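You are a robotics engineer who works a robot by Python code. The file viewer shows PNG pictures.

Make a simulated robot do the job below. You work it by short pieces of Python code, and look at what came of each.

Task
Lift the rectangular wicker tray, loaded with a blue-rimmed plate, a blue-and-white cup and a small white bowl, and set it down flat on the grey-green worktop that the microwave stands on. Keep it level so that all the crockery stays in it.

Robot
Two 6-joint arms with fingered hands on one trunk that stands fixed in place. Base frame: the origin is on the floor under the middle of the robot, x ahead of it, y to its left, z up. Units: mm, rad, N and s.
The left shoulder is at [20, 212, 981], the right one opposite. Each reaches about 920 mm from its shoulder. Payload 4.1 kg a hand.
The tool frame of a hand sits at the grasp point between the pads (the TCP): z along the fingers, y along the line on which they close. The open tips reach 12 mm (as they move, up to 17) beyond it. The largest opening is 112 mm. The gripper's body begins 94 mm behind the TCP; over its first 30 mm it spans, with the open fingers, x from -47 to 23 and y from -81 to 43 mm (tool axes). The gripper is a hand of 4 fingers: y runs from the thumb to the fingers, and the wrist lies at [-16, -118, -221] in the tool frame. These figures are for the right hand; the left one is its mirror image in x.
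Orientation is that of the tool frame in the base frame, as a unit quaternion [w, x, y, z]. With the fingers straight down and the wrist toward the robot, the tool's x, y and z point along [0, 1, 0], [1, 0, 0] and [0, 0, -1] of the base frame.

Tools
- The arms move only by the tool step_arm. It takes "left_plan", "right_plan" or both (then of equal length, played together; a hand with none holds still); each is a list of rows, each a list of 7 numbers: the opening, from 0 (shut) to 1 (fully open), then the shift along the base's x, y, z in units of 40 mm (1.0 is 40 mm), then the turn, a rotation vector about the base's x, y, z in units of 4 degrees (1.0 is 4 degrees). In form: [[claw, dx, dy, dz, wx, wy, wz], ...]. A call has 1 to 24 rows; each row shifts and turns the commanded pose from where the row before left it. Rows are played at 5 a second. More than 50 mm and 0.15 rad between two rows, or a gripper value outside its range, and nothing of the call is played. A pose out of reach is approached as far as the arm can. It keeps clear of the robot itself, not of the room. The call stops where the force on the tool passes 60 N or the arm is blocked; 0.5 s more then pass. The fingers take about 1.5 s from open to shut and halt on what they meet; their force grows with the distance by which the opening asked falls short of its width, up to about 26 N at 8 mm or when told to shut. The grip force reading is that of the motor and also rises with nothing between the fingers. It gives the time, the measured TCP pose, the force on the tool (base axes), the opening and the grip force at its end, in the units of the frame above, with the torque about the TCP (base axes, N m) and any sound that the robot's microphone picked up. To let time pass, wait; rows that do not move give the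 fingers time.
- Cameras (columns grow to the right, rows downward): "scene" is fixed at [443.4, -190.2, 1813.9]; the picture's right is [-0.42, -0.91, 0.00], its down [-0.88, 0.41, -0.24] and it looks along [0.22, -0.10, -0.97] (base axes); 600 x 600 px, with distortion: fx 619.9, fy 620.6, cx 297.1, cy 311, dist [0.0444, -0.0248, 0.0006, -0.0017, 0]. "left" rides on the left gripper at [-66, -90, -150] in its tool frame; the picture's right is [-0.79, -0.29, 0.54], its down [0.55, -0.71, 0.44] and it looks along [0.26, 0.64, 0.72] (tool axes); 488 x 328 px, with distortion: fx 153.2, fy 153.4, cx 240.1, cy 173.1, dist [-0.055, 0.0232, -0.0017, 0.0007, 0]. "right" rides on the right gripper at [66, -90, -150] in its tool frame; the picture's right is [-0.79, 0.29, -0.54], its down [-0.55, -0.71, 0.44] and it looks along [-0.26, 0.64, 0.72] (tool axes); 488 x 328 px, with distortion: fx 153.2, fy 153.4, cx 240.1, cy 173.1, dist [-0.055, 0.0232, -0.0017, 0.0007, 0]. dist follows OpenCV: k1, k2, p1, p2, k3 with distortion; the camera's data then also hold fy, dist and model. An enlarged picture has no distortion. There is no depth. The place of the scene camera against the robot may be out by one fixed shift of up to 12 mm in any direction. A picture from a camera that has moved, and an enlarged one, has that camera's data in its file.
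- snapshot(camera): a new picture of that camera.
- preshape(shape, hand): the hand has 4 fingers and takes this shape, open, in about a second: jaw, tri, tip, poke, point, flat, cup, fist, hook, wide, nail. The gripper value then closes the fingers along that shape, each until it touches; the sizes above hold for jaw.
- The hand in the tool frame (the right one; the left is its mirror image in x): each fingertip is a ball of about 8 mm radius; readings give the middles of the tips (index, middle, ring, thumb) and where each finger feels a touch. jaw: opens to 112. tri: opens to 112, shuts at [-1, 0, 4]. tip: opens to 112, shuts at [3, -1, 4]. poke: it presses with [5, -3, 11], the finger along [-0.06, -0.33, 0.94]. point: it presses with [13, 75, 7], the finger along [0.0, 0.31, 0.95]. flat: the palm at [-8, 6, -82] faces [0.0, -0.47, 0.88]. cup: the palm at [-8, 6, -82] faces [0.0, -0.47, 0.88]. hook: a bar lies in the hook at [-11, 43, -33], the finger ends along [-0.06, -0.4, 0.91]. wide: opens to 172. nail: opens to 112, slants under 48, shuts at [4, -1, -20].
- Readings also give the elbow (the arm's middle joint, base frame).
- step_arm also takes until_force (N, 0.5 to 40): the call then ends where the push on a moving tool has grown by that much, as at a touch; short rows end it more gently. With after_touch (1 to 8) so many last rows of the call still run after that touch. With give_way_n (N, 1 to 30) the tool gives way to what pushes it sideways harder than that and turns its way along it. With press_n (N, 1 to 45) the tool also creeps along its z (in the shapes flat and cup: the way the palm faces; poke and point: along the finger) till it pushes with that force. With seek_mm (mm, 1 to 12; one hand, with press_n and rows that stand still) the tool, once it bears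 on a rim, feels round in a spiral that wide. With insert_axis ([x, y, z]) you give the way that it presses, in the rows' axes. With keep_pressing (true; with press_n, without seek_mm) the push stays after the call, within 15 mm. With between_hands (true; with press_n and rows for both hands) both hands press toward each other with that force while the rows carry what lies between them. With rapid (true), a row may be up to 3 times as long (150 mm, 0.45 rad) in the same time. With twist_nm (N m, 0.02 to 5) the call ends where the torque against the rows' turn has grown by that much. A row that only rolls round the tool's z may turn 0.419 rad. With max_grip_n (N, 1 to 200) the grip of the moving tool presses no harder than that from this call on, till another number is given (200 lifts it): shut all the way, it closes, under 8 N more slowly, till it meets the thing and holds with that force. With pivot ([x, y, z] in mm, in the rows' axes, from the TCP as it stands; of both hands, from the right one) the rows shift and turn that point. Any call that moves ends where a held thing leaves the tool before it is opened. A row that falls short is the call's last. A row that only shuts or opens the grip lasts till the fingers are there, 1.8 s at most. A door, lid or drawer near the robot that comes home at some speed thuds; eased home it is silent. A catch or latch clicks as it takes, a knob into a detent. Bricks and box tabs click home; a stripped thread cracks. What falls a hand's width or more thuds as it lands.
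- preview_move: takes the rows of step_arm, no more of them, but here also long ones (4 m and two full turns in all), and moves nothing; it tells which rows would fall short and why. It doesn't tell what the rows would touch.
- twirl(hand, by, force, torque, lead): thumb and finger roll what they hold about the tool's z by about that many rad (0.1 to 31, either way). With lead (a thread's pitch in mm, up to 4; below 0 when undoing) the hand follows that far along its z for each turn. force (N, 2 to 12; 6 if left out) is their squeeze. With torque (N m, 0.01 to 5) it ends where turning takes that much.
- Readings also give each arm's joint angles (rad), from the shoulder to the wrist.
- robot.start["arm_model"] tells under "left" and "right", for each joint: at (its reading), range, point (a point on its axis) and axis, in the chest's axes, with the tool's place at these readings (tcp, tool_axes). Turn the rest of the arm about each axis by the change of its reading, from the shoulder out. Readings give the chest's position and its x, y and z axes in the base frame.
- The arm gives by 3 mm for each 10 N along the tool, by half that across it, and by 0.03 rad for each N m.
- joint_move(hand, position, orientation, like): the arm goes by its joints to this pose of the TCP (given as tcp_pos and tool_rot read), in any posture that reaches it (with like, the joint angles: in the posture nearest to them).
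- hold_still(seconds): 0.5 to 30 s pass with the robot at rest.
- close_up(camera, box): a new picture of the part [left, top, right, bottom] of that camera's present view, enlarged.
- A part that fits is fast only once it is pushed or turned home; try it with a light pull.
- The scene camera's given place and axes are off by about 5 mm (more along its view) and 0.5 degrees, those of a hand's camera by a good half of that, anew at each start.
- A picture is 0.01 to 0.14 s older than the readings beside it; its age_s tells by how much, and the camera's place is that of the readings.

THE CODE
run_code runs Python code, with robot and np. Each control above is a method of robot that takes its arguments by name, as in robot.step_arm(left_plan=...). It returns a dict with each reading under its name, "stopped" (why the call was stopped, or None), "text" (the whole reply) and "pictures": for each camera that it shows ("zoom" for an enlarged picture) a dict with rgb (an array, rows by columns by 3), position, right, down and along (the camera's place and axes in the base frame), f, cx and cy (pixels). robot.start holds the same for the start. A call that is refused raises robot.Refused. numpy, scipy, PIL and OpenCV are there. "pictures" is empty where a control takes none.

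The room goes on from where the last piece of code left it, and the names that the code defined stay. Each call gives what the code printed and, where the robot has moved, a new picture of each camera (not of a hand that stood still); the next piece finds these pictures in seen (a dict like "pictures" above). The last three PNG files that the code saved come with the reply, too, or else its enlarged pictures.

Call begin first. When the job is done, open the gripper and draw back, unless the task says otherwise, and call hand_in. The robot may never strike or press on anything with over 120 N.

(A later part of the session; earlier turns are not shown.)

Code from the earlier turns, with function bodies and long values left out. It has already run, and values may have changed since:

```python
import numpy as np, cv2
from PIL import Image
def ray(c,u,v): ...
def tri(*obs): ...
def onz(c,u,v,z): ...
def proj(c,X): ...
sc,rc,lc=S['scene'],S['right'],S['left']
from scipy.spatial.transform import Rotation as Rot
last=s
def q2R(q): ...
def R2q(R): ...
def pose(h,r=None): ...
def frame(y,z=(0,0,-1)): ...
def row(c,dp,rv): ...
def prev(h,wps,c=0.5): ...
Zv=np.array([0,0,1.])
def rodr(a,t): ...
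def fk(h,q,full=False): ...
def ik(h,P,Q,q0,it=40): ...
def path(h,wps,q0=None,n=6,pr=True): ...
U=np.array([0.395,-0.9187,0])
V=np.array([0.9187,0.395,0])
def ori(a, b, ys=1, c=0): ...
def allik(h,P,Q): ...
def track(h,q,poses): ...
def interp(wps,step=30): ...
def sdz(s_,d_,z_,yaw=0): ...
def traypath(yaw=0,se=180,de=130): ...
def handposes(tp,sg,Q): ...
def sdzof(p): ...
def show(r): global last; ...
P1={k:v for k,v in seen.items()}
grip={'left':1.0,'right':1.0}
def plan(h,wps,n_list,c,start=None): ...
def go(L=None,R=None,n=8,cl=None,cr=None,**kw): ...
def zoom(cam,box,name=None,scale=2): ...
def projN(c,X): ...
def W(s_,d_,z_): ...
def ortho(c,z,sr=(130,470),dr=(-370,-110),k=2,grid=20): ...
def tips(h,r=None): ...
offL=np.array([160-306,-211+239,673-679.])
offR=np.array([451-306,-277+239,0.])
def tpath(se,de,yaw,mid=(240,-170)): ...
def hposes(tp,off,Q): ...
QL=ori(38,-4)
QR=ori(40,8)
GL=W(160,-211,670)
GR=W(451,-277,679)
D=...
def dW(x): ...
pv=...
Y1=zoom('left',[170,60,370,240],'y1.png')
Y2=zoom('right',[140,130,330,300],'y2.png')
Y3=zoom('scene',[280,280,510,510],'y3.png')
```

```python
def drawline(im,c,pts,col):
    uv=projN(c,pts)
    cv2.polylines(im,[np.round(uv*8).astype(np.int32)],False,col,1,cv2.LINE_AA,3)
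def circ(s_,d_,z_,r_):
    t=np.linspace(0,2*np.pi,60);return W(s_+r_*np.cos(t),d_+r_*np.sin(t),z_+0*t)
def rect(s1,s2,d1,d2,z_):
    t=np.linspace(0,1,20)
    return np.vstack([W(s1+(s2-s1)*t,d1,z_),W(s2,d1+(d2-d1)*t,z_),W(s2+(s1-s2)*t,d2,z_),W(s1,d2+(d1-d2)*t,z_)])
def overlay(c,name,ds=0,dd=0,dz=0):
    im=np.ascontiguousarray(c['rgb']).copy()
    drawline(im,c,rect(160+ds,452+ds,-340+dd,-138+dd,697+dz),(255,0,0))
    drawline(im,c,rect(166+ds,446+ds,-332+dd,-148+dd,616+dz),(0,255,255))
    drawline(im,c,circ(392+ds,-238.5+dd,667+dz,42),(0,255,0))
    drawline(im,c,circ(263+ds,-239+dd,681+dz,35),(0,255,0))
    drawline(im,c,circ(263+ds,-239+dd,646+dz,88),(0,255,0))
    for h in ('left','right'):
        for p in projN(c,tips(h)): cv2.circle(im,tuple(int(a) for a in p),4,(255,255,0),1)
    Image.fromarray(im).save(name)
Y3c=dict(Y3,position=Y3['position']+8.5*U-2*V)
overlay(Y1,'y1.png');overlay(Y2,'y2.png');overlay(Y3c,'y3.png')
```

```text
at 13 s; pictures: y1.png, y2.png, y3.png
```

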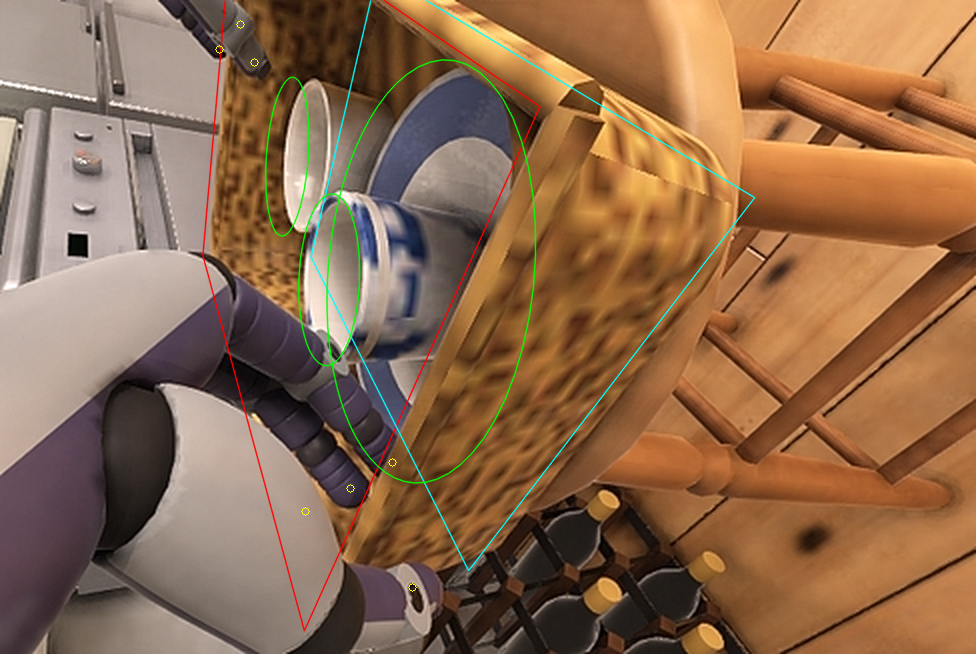

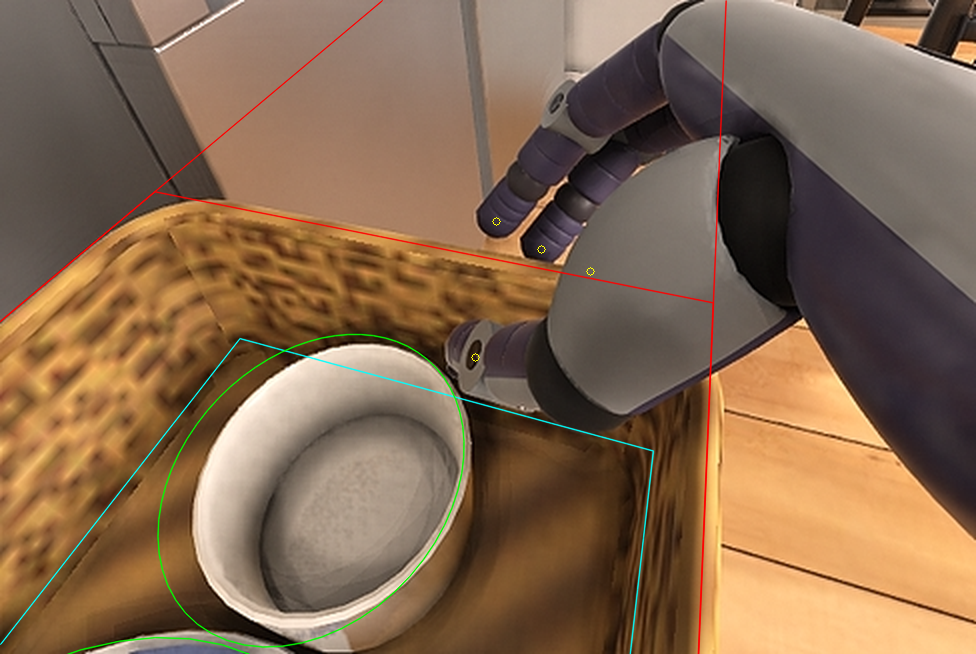

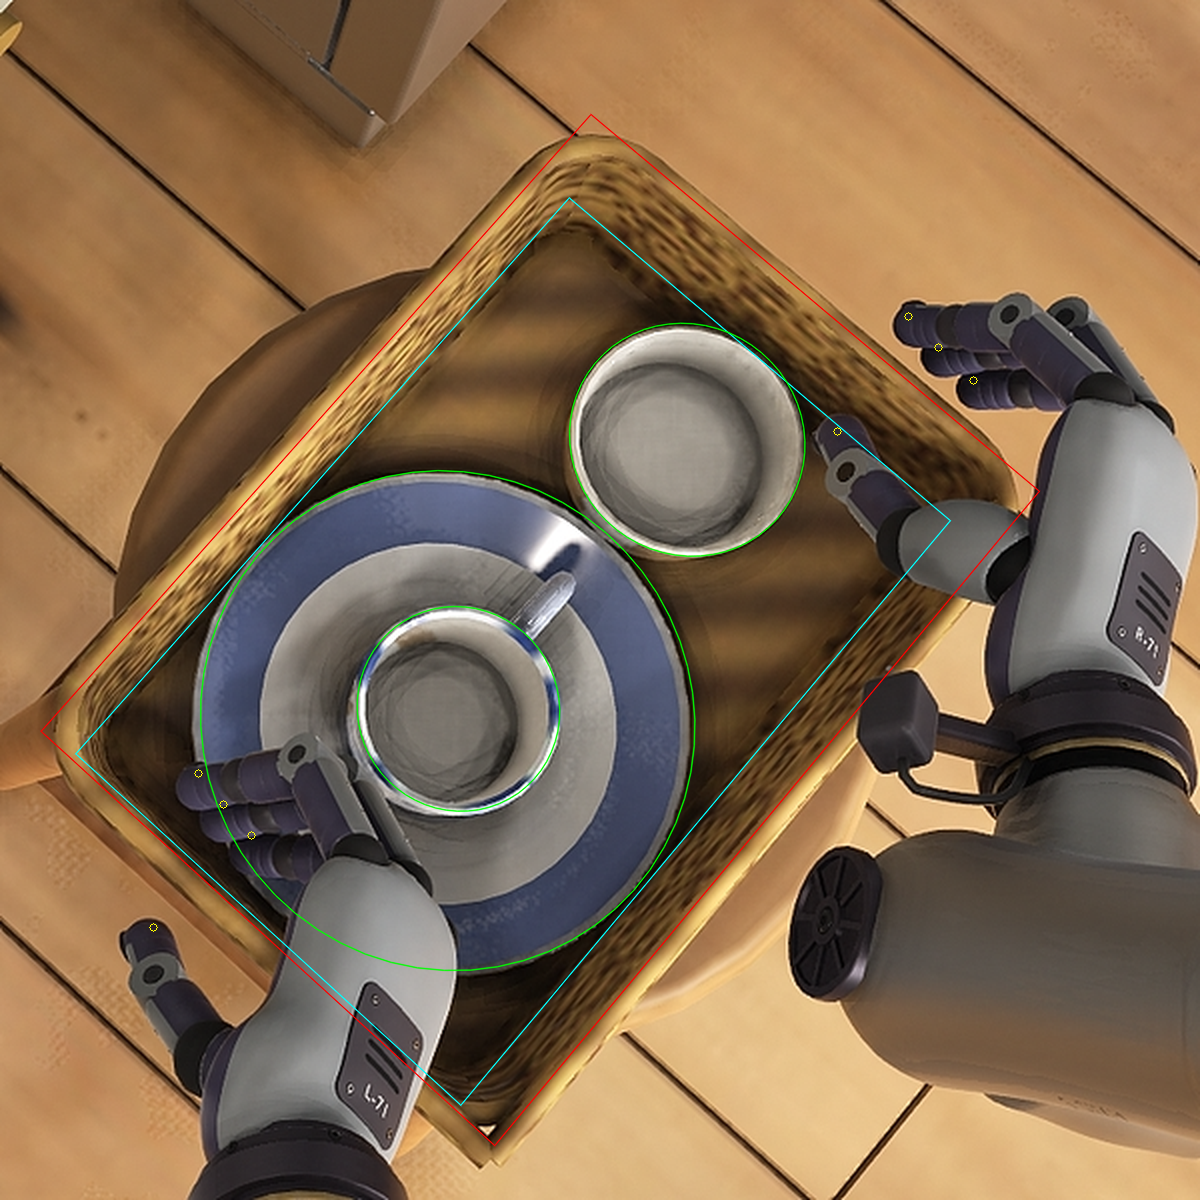

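```python
def rel(dl,dr,n,**kw):
    r=robot.step_arm(left_plan=[row(grip['left'],dW(dl)/n,np.zeros(3))]*n,right_plan=[row(grip['right'],dW(dr)/n,np.zeros(3))]*n,**kw);show(r);return r
grip['left']=grip['right']=0.22
r=rel([1.5,0,-15],[1.5,0,-15],5,until_force=4)
if r['stopped'] is None:
    rows=[row(c,[0,0,0],[0,0,0]) for c in (0.18,0.14,0.10,0.06,0.03,0,0,0,0)]
    grip['left']=grip['right']=0
    r=robot.step_arm(left_plan=rows,right_plan=rows,max_grip_n=6);show(r);print(r['text'])
Y1=zoom('left',[170,60,370,240],'y1.png')
Y2=zoom('right',[140,130,330,300],'y2.png')
Y3=zoom('scene',[280,280,510,510],'y3.png')
```

```text
stopped None t 14.3
left [458.2, -248.0, 668.6] sdz [ 161.5 -211.8  668.6] F [0.7, 0.6, 0.0] T [0.01, -0.01, -0.01] w 25.2 g 0.0 q [-0.771, 1.398, 0.0, 1.759, -2.491, 0.759, 1.712]
right [512.7, -541.5, 673.6] sdz [ 452.6 -277.7  673.6] F [-0.1, 0.5, 0.0] T [0.02, 0.03, 0.01] w 24.6 g 0.1 q [0.648, 0.916, 0.0, 1.986, 0.016, -0.988, 0.511]
stopped None t 18.4
left [458.2, -248.3, 668.7] sdz [ 161.7 -211.9  668.7] F [0.4, -2.5, -0.3] T [-0.03, 0.03, 0.0] w 13.4 g 6.3 q [-0.771, 1.398, 0.0, 1.758, -2.491, 0.757, 1.712]
right [512.7, -541.0, 673.5] sdz [ 452.2 -277.5  673.5] F [0.6, 0.8, 0.0] T [0.01, 0.0, -0.01] w 11.1 g 6.3 q [0.648, 0.916, 0.0, 1.988, 0.016, -0.988, 0.511]
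left_touch [[-8.1, 7.2, 4.4], [10.1, 6.2, 4.2], [29.4, 3.8, 1.1], [0.4, -2.0, 1.2]]
right_touch [[8.0, 6.4, 2.1], None, None, [-1.1, -2.9, 3.6]]
t: 18.4
left_tcp_pos: [458.2, -248.3, 668.7]
left_tool_rot: [-0.094, 0.927, 0.179, 0.315]
left_contact_force: [0.4, -2.5, -0.3]
left_mean force: [0.34, -0.58, 0.11]
left_torque: [-0.03, 0.03, 0.0]
left_width: 13.4
left_finger_force: 6.3
left_shape: jaw
left_fingertips: [[-6.4, 14.1, 4.3], [10.7, 13.3, 4.4], [28.4, 9.4, -0.6], [-0.8, -9.6, 1.3]]
left_touch: [[-8.1, 7.2, 4.4], [10.1, 6.2, 4.2], [29.4, 3.8, 1.1], [0.4, -2.0, 1.2]]
left_joint angles: [-0.771, 1.398, 0.0, 1.758, -2.491, 0.757, 1.712]
left_elbow: [284.8, -22.6, 1095.7]
right_tcp_pos: [512.7, -541.0, 673.5]
right_tool_rot: [-0.001, 0.913, 0.214, 0.348]
right_contact_force: [0.6, 0.8, 0.0]
right_mean force: [-0.18, 0.14, -0.04]
right_torque: [0.01, 0.0, -0.01]
right_width: 11.1
right_finger_force: 6.3
right_shape: jaw
right_fingertips: [[6.9, 12.6, 3.5], [-10.5, 10.7, 3.5], [-29.3, 8.6, -0.4], [0.1, -9.4, 1.9]]
right_touch: [[8.0, 6.4, 2.1], -, -, [-1.1, -2.9, 3.6]]
right_joint angles: [0.648, 0.916, 0.0, 1.988, 0.016, -0.988, 0.511]
right_elbow: [273.4, -457.9, 1101.7]
left joints allow a turn about the tool's z of: [0.524, -1.92]
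right joints allow a turn about the tool's z of: [0.698, -3.491]
chest position: [0.8, -0.8, 981.2]
chest axes: [[1.0, 0.0, 0.0], [0.0, 1.0, 0.0], [0.0, 0.0, 1.0]]
at 18 s; pictures: scene, right, left, y1.png, y2.png, y3.png
```

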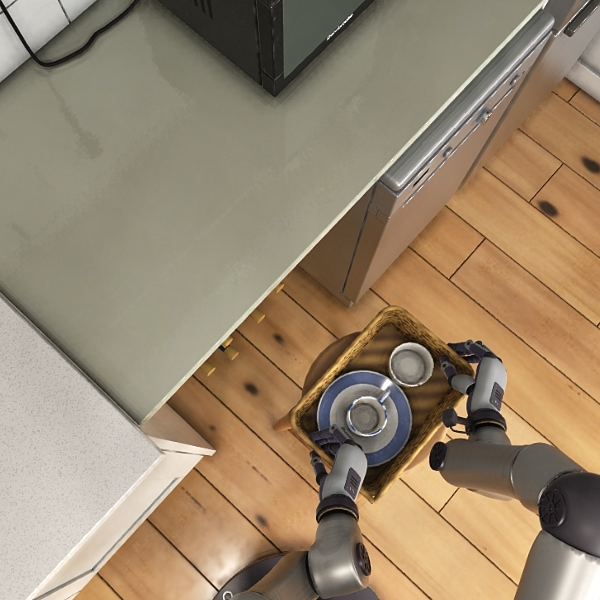

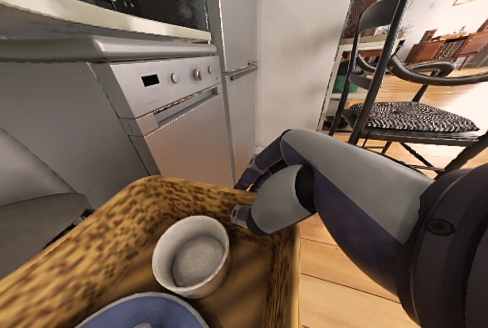

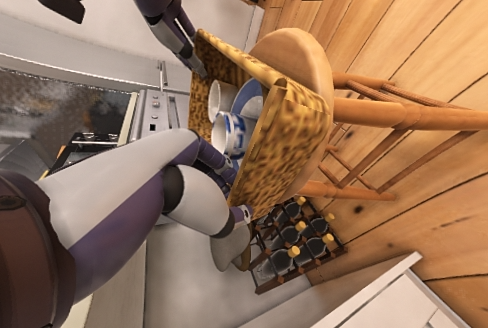

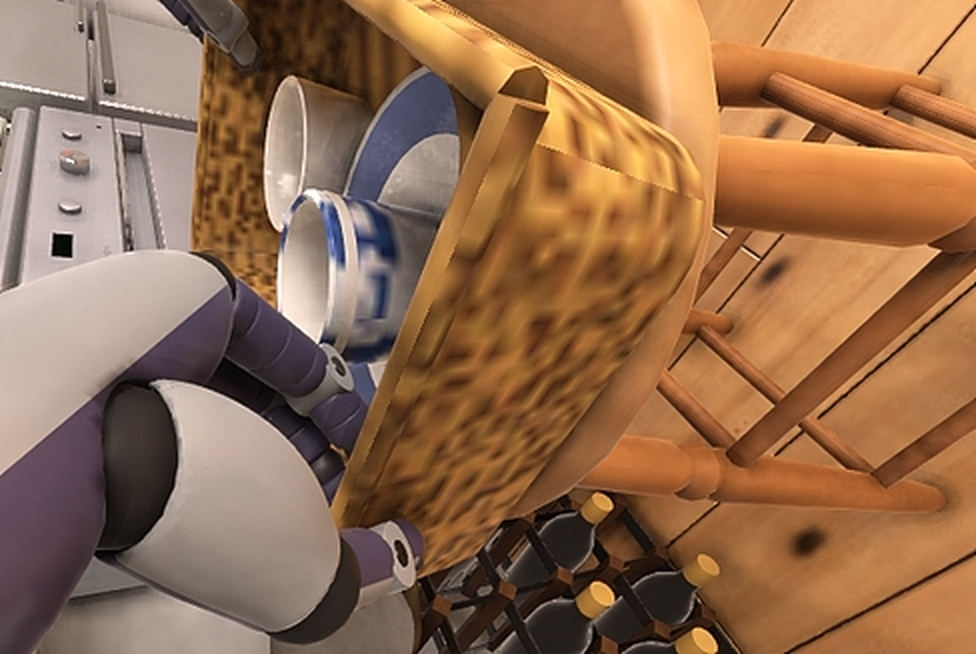

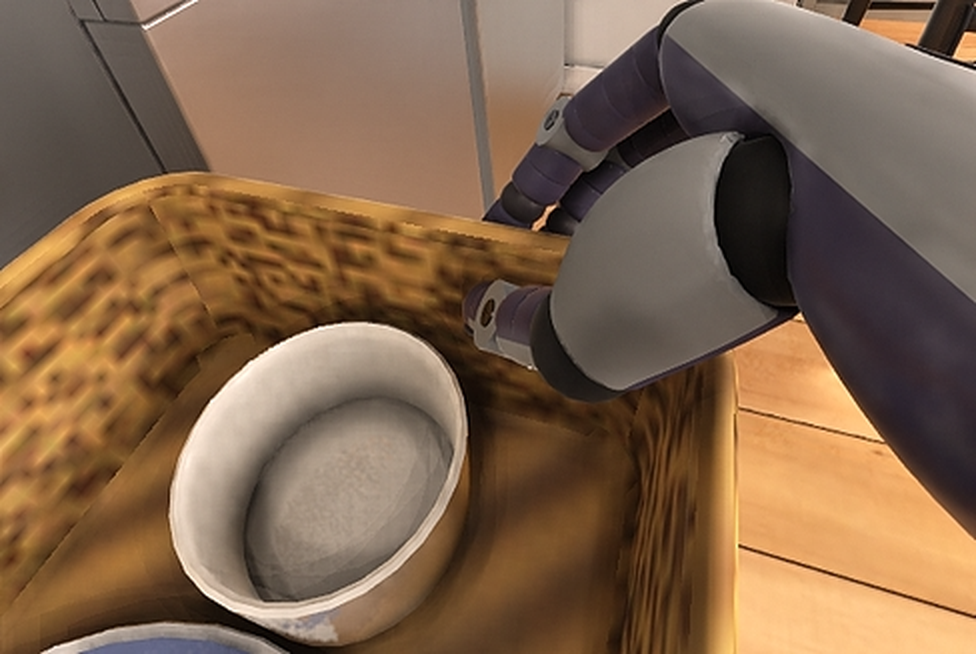

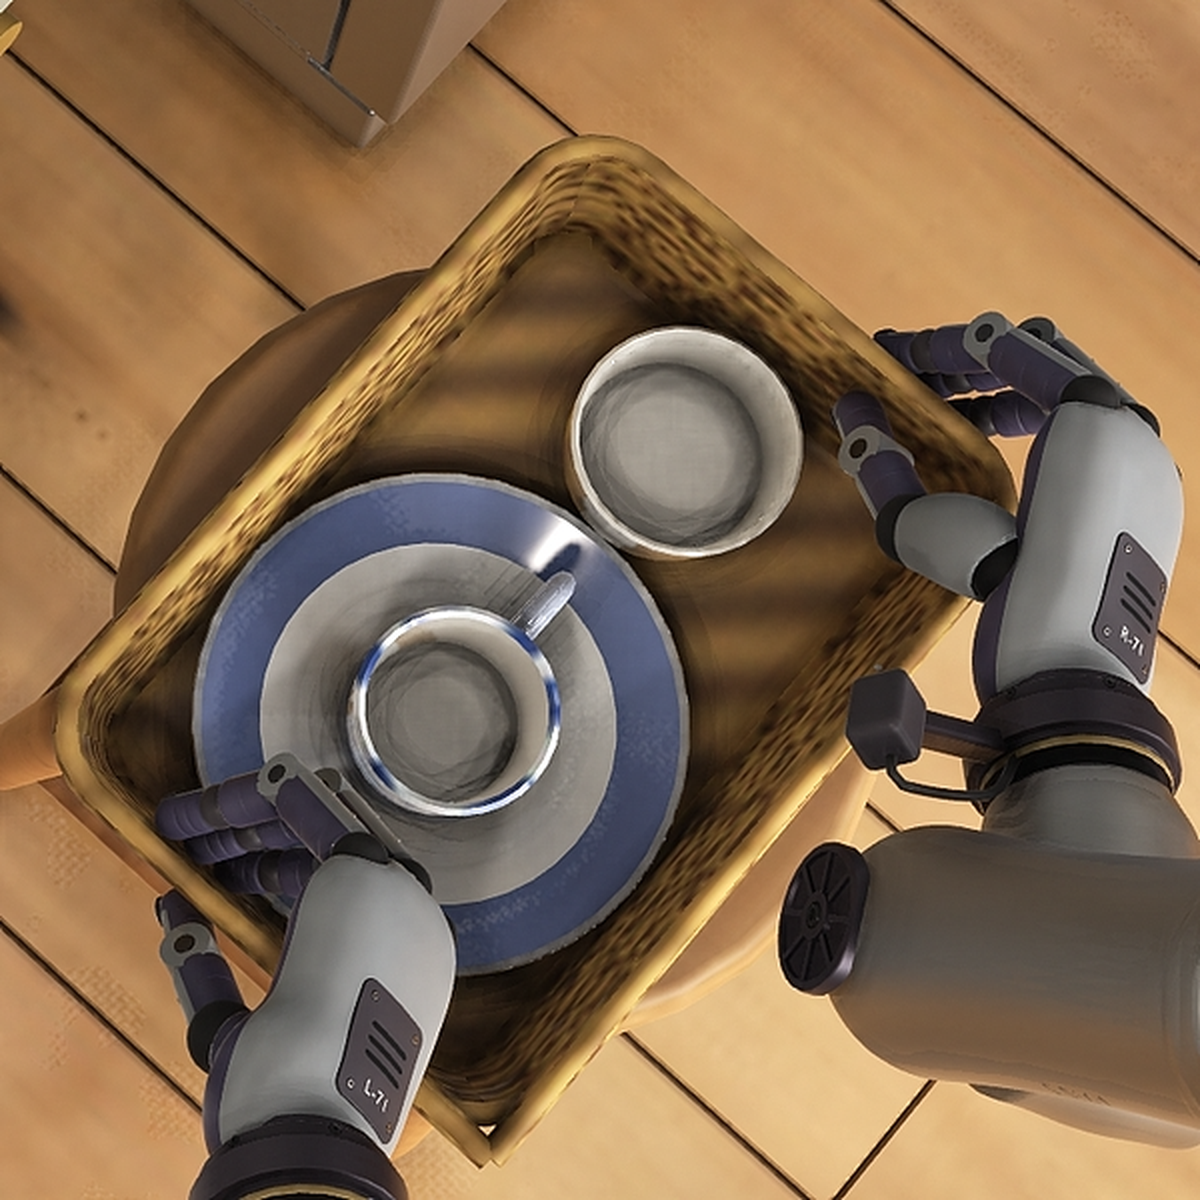

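```python
r=rel([0,0,0],[0,0,0],6,max_grip_n=200);print(r['left_mean force'],r['right_mean force'],r['left_fingertips'],r['right_fingertips'])
G0={h:pose(h) for h in ('left','right')}
PG={c:robot.snapshot(camera=c)['pictures'][c] for c in ('left','right','scene')}
r=rel([0,0,16],[0,0,16],8)
r=robot.hold_still(seconds=1);show(r);print(r['text'])
Y1=zoom('left',[170,60,370,240],'y1.png')
Y2=zoom('right',[140,130,330,300],'y2.png')
Y3=zoom('scene',[280,280,510,510],'y3.png')
```

```text
stopped None t 19.7
left [458.3, -248.3, 668.4] sdz [ 161.8 -211.8  668.4] F [-0.5, -1.4, 0.6] T [-0.02, 0.03, -0.1] w 10.7 g 26.0 q [-0.77, 1.398, 0.0, 1.758, -2.494, 0.756, 1.712]
right [513.8, -539.5, 673.9] sdz [ 451.2 -275.9  673.9] F [0.1, 2.9, 1.8] T [0.06, 0.01, -0.03] w 6.5 g 25.8 q [0.648, 0.916, 0.0, 1.99, 0.016, -0.988, 0.513]
left_touch [[-8.1, 6.7, 4.2], [10.3, 5.8, 4.1], [28.8, 4.0, 1.2], [-0.1, -1.4, 0.5]]
right_touch [[8.3, 6.9, 3.4], [-10.1, 3.9, 2.3], [-28.1, 2.0, -1.5], [-0.1, -3.2, 3.0]]
[0.51, -0.83, 0.25] [-0.23, 2.17, 0.19] [[-7.2, 11.2, 3.1], [11.7, 11.5, 2.8], [28.8, 9.1, 0.3], [-0.6, -7.4, 0.8]] [[7.1, 11.0, 3.4], [-10.3, 9.4, 3.1], [-28.4, 8.1, 1.2], [1.5, -8.8, 2.1]]
stopped None t 21.9
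left [458.7, -250.0, 682.9] sdz [ 163.5 -212.1  682.9] F [0.7, -3.9, -4.1] T [0.01, 0.02, -0.07] w 10.4 g 26.0 q [-0.78, 1.367, 0.0, 1.773, -2.475, 0.742, 1.696]
right [513.0, -541.0, 689.8] sdz [ 452.3 -277.2  689.8] F [-0.2, 2.3, -3.6] T [0.03, 0.01, 0.01] w 6.5 g 25.9 q [0.639, 0.876, 0.0, 2.007, 0.026, -0.965, 0.51]
left_touch [[-7.9, 7.4, 3.9], [10.2, 5.4, 4.9], [28.4, 3.0, 1.3], [-0.8, -2.3, 1.2]]
right_touch [[7.4, 6.1, 3.0], [-10.0, 3.9, 1.2], [-28.1, 1.9, -0.7], [-0.5, -2.9, 2.8]]
stopped None t 22.9
left [459.1, -248.8, 683.0] sdz [ 162.6 -211.3  683. ] F [0.8, -2.3, -5.5] T [-0.03, 0.03, -0.1] w 10.4 g 26.5 q [-0.778, 1.365, 0.0, 1.777, -2.478, 0.744, 1.698]
right [513.1, -539.4, 688.4] sdz [ 450.9 -276.5  688.4] F [0.0, 2.7, -4.4] T [0.08, 0.0, -0.01] w 6.6 g 25.8 q [0.637, 0.878, 0.0, 2.007, 0.028, -0.965, 0.508]
left_touch [[-7.9, 7.5, 3.9], [9.9, 6.4, 4.0], [29.3, 4.3, 1.2], [-0.1, -2.0, 0.6]]
right_touch [[8.1, 6.0, 2.6], [-10.0, 3.9, 1.2], [-27.9, 1.3, -1.2], [-0.8, -3.0, 3.1]]
t: 22.9
left_tcp_pos: [459.1, -248.8, 683.0]
left_tool_rot: [-0.094, 0.928, 0.177, 0.313]
left_contact_force: [0.8, -2.3, -5.5]
left_mean force: [0.09, -2.34, -4.58]
left_torque: [-0.03, 0.03, -0.1]
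left_width: 10.4
left_finger_force: 26.5
left_shape: jaw
left_fingertips: [[-7.2, 11.2, 3.1], [11.7, 11.5, 2.8], [28.8, 9.1, 0.3], [-0.6, -7.4, 0.8]]
left_touch: [[-7.9, 7.5, 3.9], [9.9, 6.4, 4.0], [29.3, 4.3, 1.2], [-0.1, -2.0, 0.6]]
left_joint angles: [-0.778, 1.365, 0.0, 1.777, -2.478, 0.744, 1.698]
left_elbow: [282.9, -20.9, 1107.6]
right_tcp_pos: [513.1, -539.4, 688.4]
right_tool_rot: [-0.002, 0.913, 0.213, 0.348]
right_contact_force: [0.0, 2.7, -4.4]
right_mean force: [-0.26, 2.8, -4.04]
right_torque: [0.08, 0.0, -0.01]
right_width: 6.6
right_finger_force: 25.8
right_shape: jaw
right_fingertips: [[7.1, 11.0, 3.4], [-10.3, 9.4, 3.1], [-29.4, 6.8, 0.5], [-0.3, -7.9, 2.3]]
right_touch: [[8.1, 6.0, 2.6], [-10.0, 3.9, 1.2], [-27.9, 1.3, -1.2], [-0.8, -3.0, 3.1]]
right_joint angles: [0.637, 0.878, 0.0, 2.007, 0.028, -0.965, 0.508]
right_elbow: [268.7, -458.9, 1114.9]
chest position: [0.9, -0.9, 981.2]
chest axes: [[1.0, 0.0, -0.0001], [0.0, 1.0, 0.0001], [0.0001, -0.0001, 1.0]]
at 23 s; pictures: scene, right, left, y1.png, y2.png, y3.png
```

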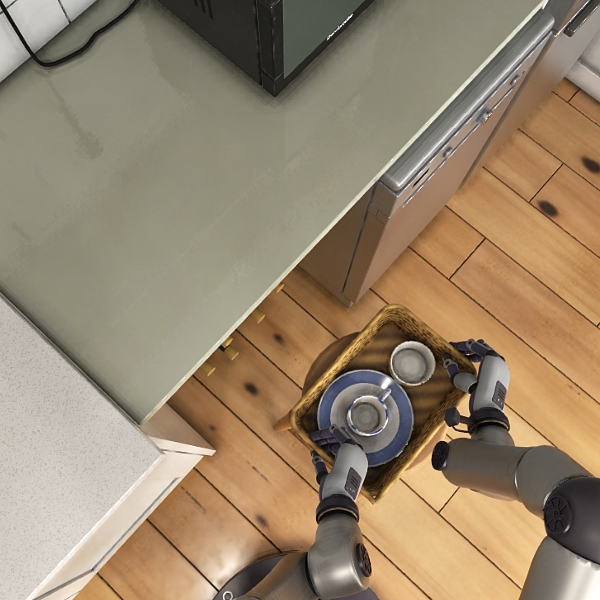

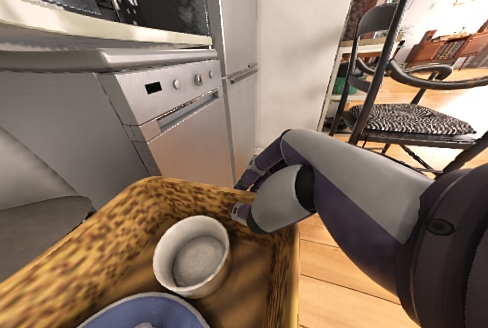

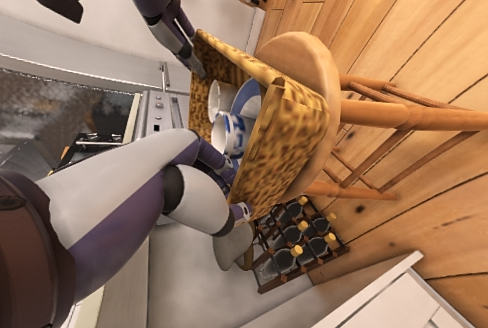

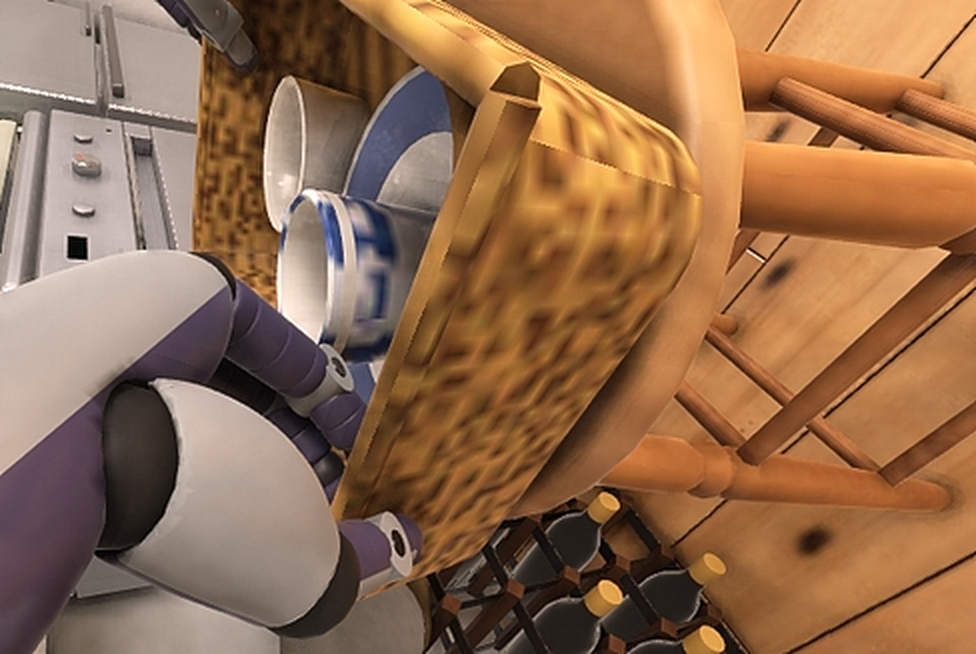

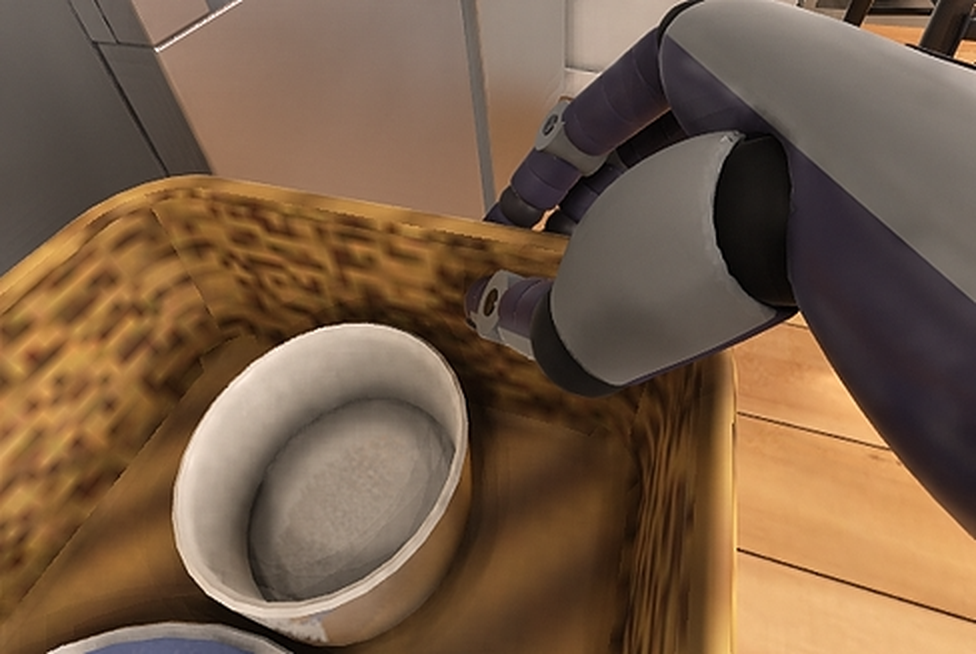

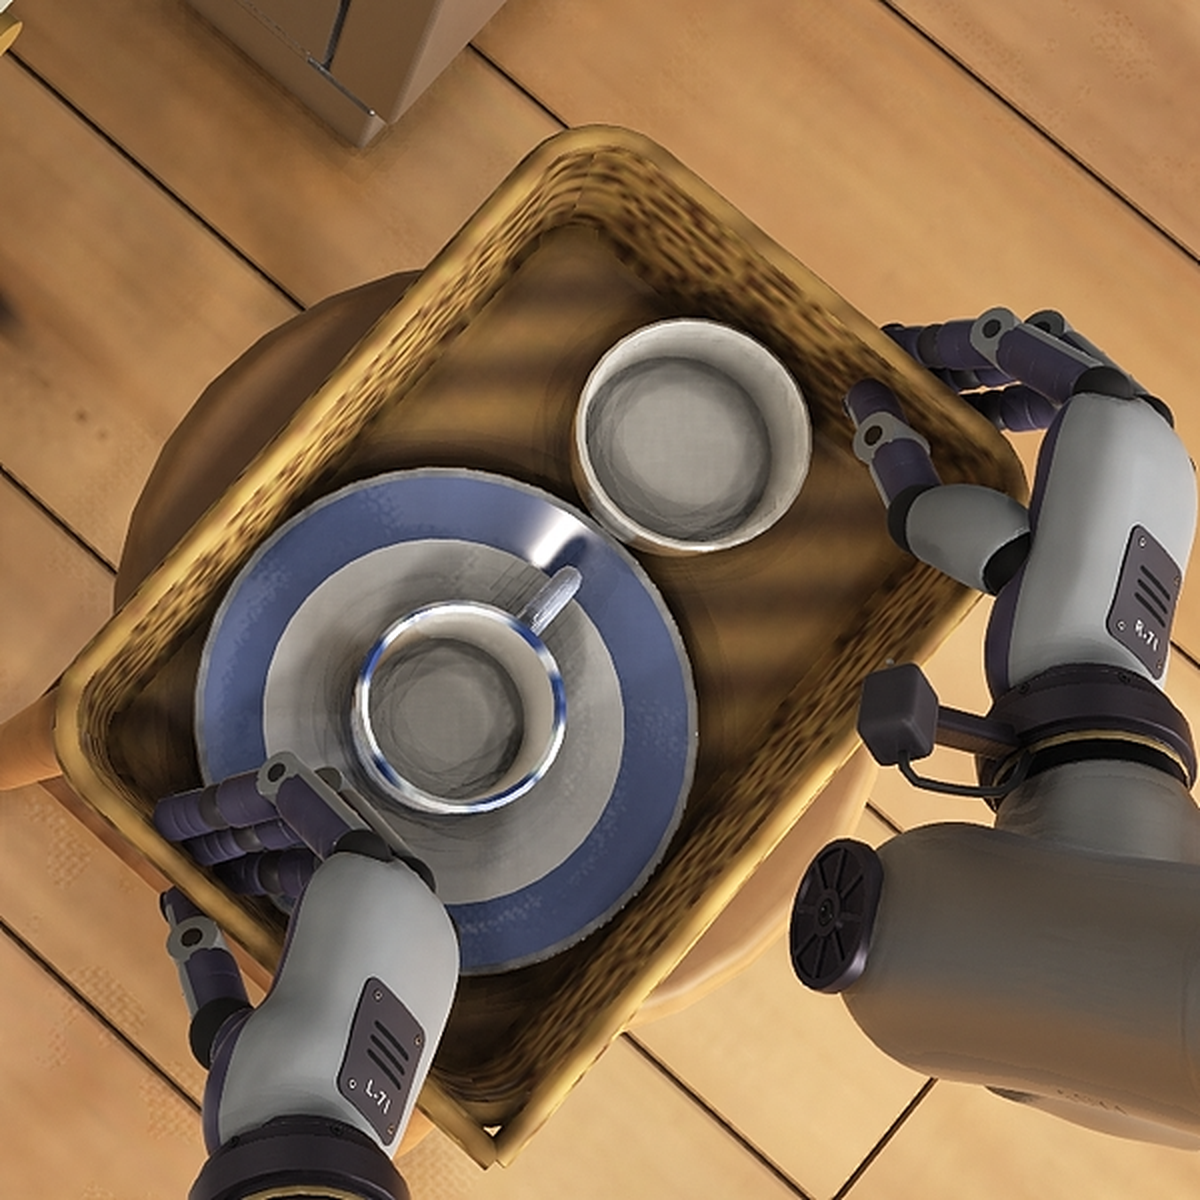

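```python
def smooth(d,n=24,**kw):
    t=np.linspace(0,1,n+1);f=np.diff(0.5-0.5*np.cos(np.pi*t))
    rows=[row(0,dW(d)*k,np.zeros(3)) for k in f]
    pv=robot.preview_move(left_plan=rows,right_plan=rows)
    if 'every row is in reach' not in pv['text']:
        print(pv['text']);return None
    r=robot.step_arm(left_plan=rows,right_plan=rows,**kw);show(r)
    for h in ('left','right'):
        p,R=pose(h);print(h,'moved',(sdzof(p)-sdzof(G0[h][0])).round(1),'rot deg',np.degrees((R*G0[h][1].inv()).as_rotvec()).round(1))
    return r
r=smooth([-25,22,160])
```

```text
stopped None t 28.0
left [469.0, -216.9, 844.4] sdz [ 137.2 -189.6  844.4] F [0.0, -3.3, -3.7] T [-0.03, 0.0, -0.1] w 10.3 g 25.6 q [-0.833, 0.981, 0.0, 1.941, -2.208, 0.597, 1.428]
right [522.5, -508.6, 849.9] sdz [ 426.3 -255.7  849.9] F [-0.4, 3.8, -4.8] T [0.02, 0.02, -0.02] w 6.6 g 26.0 q [0.445, 0.473, 0.0, 2.098, 0.332, -0.67, 0.328]
left_touch [[-7.3, 8.2, 4.5], [10.2, 5.7, 4.2], [28.9, 3.7, 1.6], [-0.2, -1.8, 1.0]]
right_touch [[8.0, 5.2, 2.8], [-10.0, 3.8, 1.6], [-27.8, 1.7, -0.7], [-1.5, -2.9, 3.2]]
left moved [-24.6  22.2 176. ] rot deg [ 0.6 -0.   0.3]
right moved [-25.   20.2 176. ] rot deg [-0.   0.2 -0.1]
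at 28 s; pictures: scene, right, left
```

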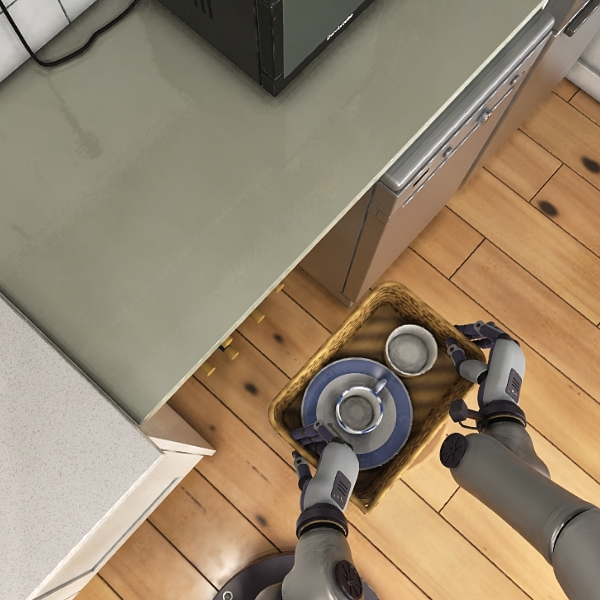

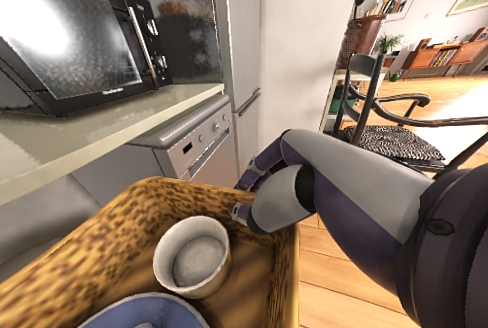

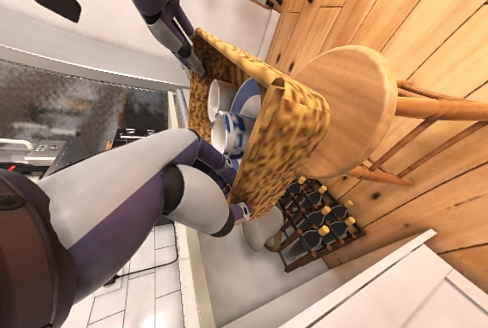

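```python
r=smooth([-45,42,166])
```

```text
stopped None t 33.2
left [490.4, -158.4, 1011.5] sdz [  91.9 -146.8 1011.5] F [-0.4, -3.1, -5.0] T [-0.02, 0.05, -0.1] w 10.1 g 26.2 q [-0.881, 0.646, 0.0, 1.901, -1.55, 0.497, 0.721]
right [544.1, -450.4, 1015.8] sdz [ 381.3 -212.8 1015.8] F [-0.1, 3.4, -3.8] T [0.08, 0.04, -0.01] w 6.4 g 26.0 q [0.276, 0.162, 0.0, 1.827, 1.456, -0.365, -0.792]
left_touch [[-7.9, 6.8, 4.3], [9.8, 5.3, 3.3], [27.9, 4.3, 1.0], [-0.1, -2.0, 0.5]]
right_touch [[7.9, 7.5, 3.4], [-9.8, 3.9, 2.0], [-27.4, 1.6, -1.4], [-1.4, -3.7, 3.2]]
left moved [-69.9  65.  343.1] rot deg [0.6 0.1 0.3]
right moved [-69.9  63.  341.9] rot deg [ 0.3  0.2 -0.1]
at 33 s; pictures: scene, right, left
```

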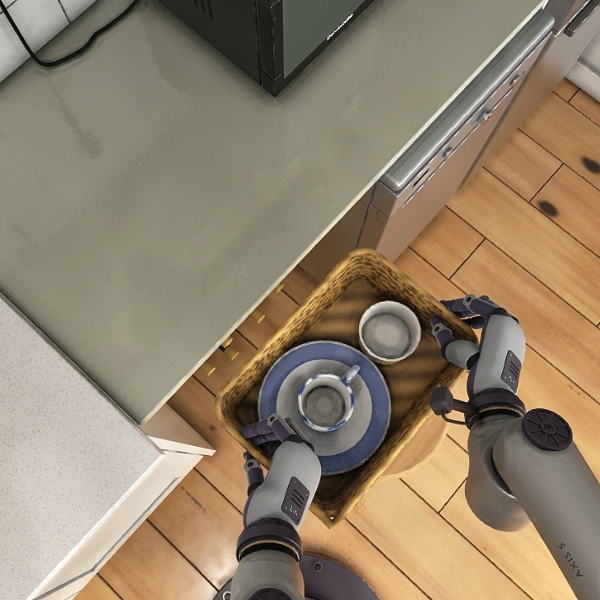

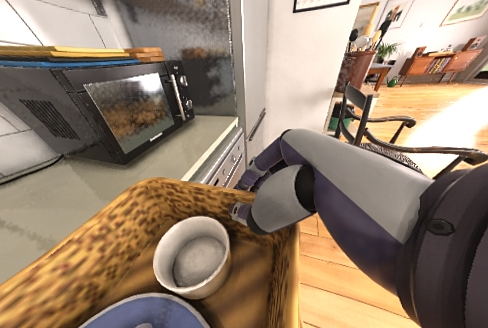

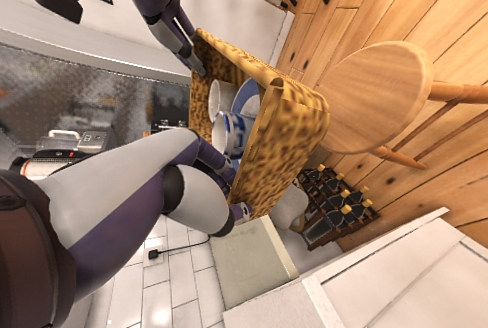

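```python
P3=dict(seen)
scc=dict(sc,position=sc['position']+8.5*U-2*V)
ims=[ortho(c,910,sr=(-350,550),dr=(-150,650),k=0.75,grid=50) for c in (scc,P3['left'],P1['left'],lc,P3['right'],rc)]
Image.fromarray(np.vstack([np.hstack(ims[:3]),np.hstack(ims[3:])])).save('o.png')
```

```text
at 33 s; pictures: none, as the robot has not moved
```

View /workdir/runs/start0/o.png

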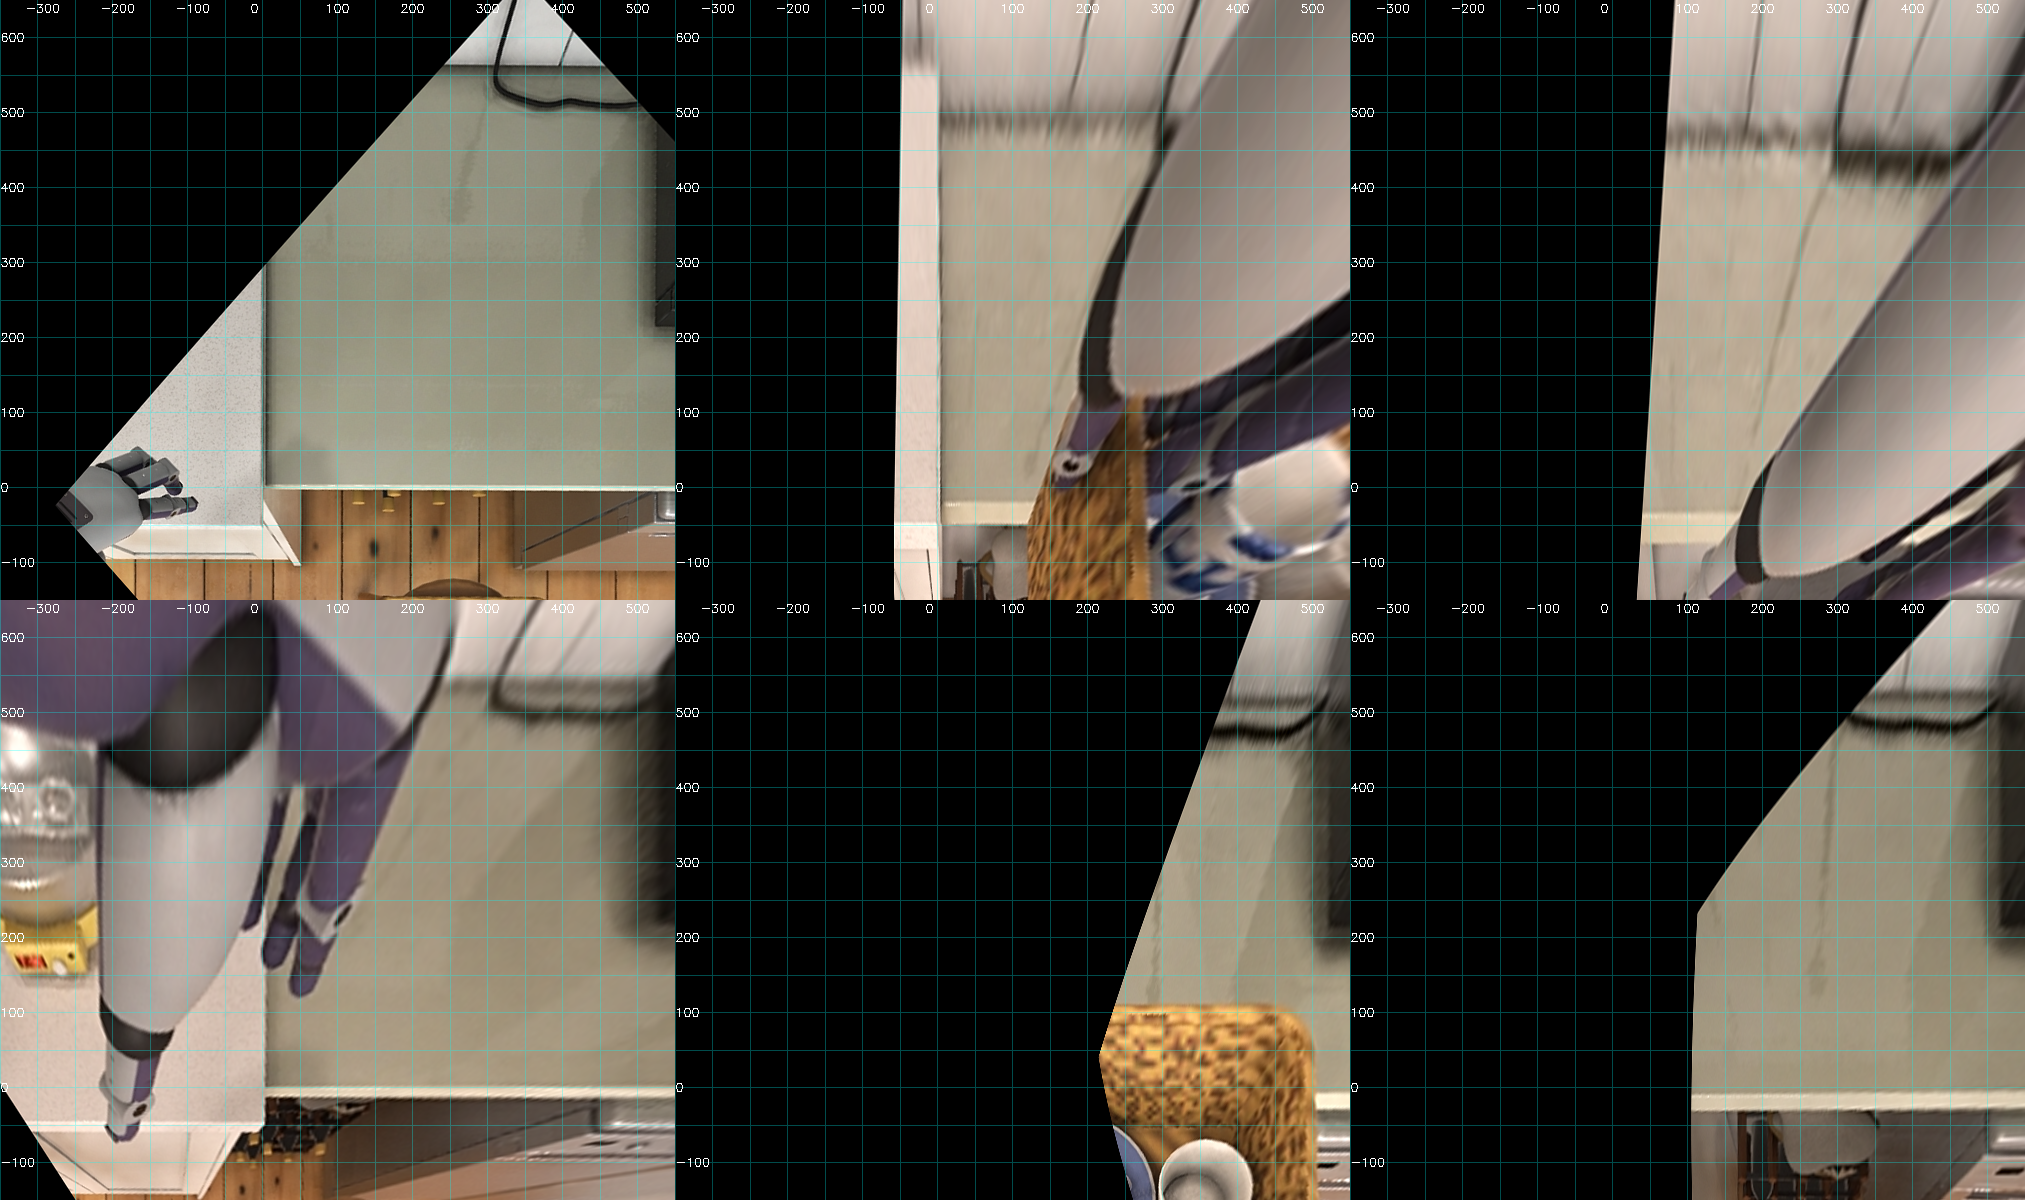

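```python
for h in ('left','right'):
    p,R=pose(h);path(h,[(p+dW(x),R) for x in ([-17,160,-4],[-34,322,-12],[-34,322,-60],[-34,322,-10],[-34,280,30])])
r=smooth([-17,160,-4])
if r and r['stopped'] is None: r=smooth([-17,162,-8])
```

```text
left [ 631.  -80. 1008.] [-0.63  0.75  0.    1.6  -1.24  0.37  0.17] 0.0 0.0 elb [ 246.  144. 1271.] wr [ 475.  -32. 1199.]
left [ 773.    0. 1000.] [-0.45  1.11  0.    0.64 -0.37  0.71 -0.9 ] 0.0 0.0 elb [ 334.  114. 1159.] wr [ 617.   48. 1191.]
left [773.   0. 952.] [-0.43  1.09  0.    0.87 -0.46  0.52 -0.8 ] 0.0 0.0 elb [ 335.  126. 1163.] wr [ 617.   48. 1143.]
left [ 773.    0. 1002.] [-0.46  1.11  0.    0.63 -0.36  0.72 -0.91] 0.0 0.0 elb [ 334.  113. 1158.] wr [ 617.   48. 1193.]
left [ 734.  -17. 1042.] [-0.52  0.95  0.    0.88 -0.47  0.66 -0.75] 0.0 0.0 elb [ 301.  124. 1211.] wr [ 579.   31. 1233.]
right [ 684. -372. 1012.] [ 0.08  0.5   0.    1.4   1.7  -0.55 -0.98] 0.0 0.0 elb [ 230. -333. 1266.] wr [ 487. -304. 1152.]
right [ 826. -292. 1004.] [-0.02  0.98  0.    0.59  2.09 -0.75 -1.45] 0.0 0.0 elb [ 349. -266. 1150.] wr [ 629. -225. 1144.]
right [ 826. -292.  956.] [-0.01  1.    0.    0.69  1.97 -0.69 -1.29] 0.0 0.0 elb [ 354. -268. 1140.] wr [ 629. -225. 1096.]
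right [ 826. -292. 1006.] [-0.02  0.98  0.    0.59  2.1  -0.76 -1.45] 0.0 0.0 elb [ 349. -266. 1150.] wr [ 629. -225. 1146.]
right [ 788. -309. 1046.] [-0.02  0.8   0.    0.81  2.05 -0.74 -1.39] 0.0 0.0 elb [ 312. -285. 1203.] wr [ 591. -241. 1186.]
stopped None t 38.5
left [629.9, -78.6, 1005.7] sdz [  73.7   12.8 1005.7] F [0.7, -2.1, -4.5] T [0.01, 0.01, -0.09] w 9.7 g 25.8 q [-0.623, 0.742, 0.0, 1.611, -1.267, 0.363, 0.192]
right [684.4, -371.3, 1010.6] sdz [ 364.1  -52.7 1010.6] F [0.9, 2.2, -4.7] T [0.06, 0.05, -0.05] w 6.6 g 25.9 q [0.075, 0.501, 0.0, 1.405, 1.7, -0.555, -0.981]
left_touch [[-7.6, 7.0, 3.9], [9.4, 4.9, 3.9], [27.2, 2.8, 1.3], [-0.2, -1.5, 1.6]]
right_touch [[8.1, 6.4, 3.0], [-9.8, 4.1, 2.1], [-28.2, 1.2, -0.8], [-1.4, -2.8, 2.8]]
left moved [-88.1 224.7 337.3] rot deg [0.6 0.1 0.3]
right moved [-87.1 223.2 336.7] rot deg [0.1 0.3 0. ]
stopped None t 43.7
left [772.0, 0.0, 998.5] sdz [ 57.6 174.4 998.5] F [0.2, -2.9, -4.9] T [-0.06, 0.02, -0.07] w 9.7 g 26.4 q [-0.454, 1.093, 0.0, 0.682, -0.38, 0.684, -0.89]
right [826.1, -291.5, 1003.9] sdz [ 346.8  109.  1003.9] F [0.5, 1.3, -3.5] T [0.07, 0.06, -0.02] w 6.6 g 25.8 q [-0.023, 0.979, 0.0, 0.595, 2.091, -0.757, -1.447]
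left_touch [[-7.4, 6.5, 4.1], [9.7, 6.0, 4.8], [28.5, 2.7, 0.7], [0.3, -2.0, 1.6]]
right_touch [[8.2, 6.3, 3.8], [-9.7, 4.2, 2.7], [-27.8, 0.5, -0.9], [-0.7, -3.2, 2.8]]
left moved [-104.2  386.3  330.1] rot deg [ 0.5 -0.1  0.3]
right moved [-104.5  384.9  330. ] rot deg [0.1 0.3 0. ]
at 44 s; pictures: scene, right, left
```

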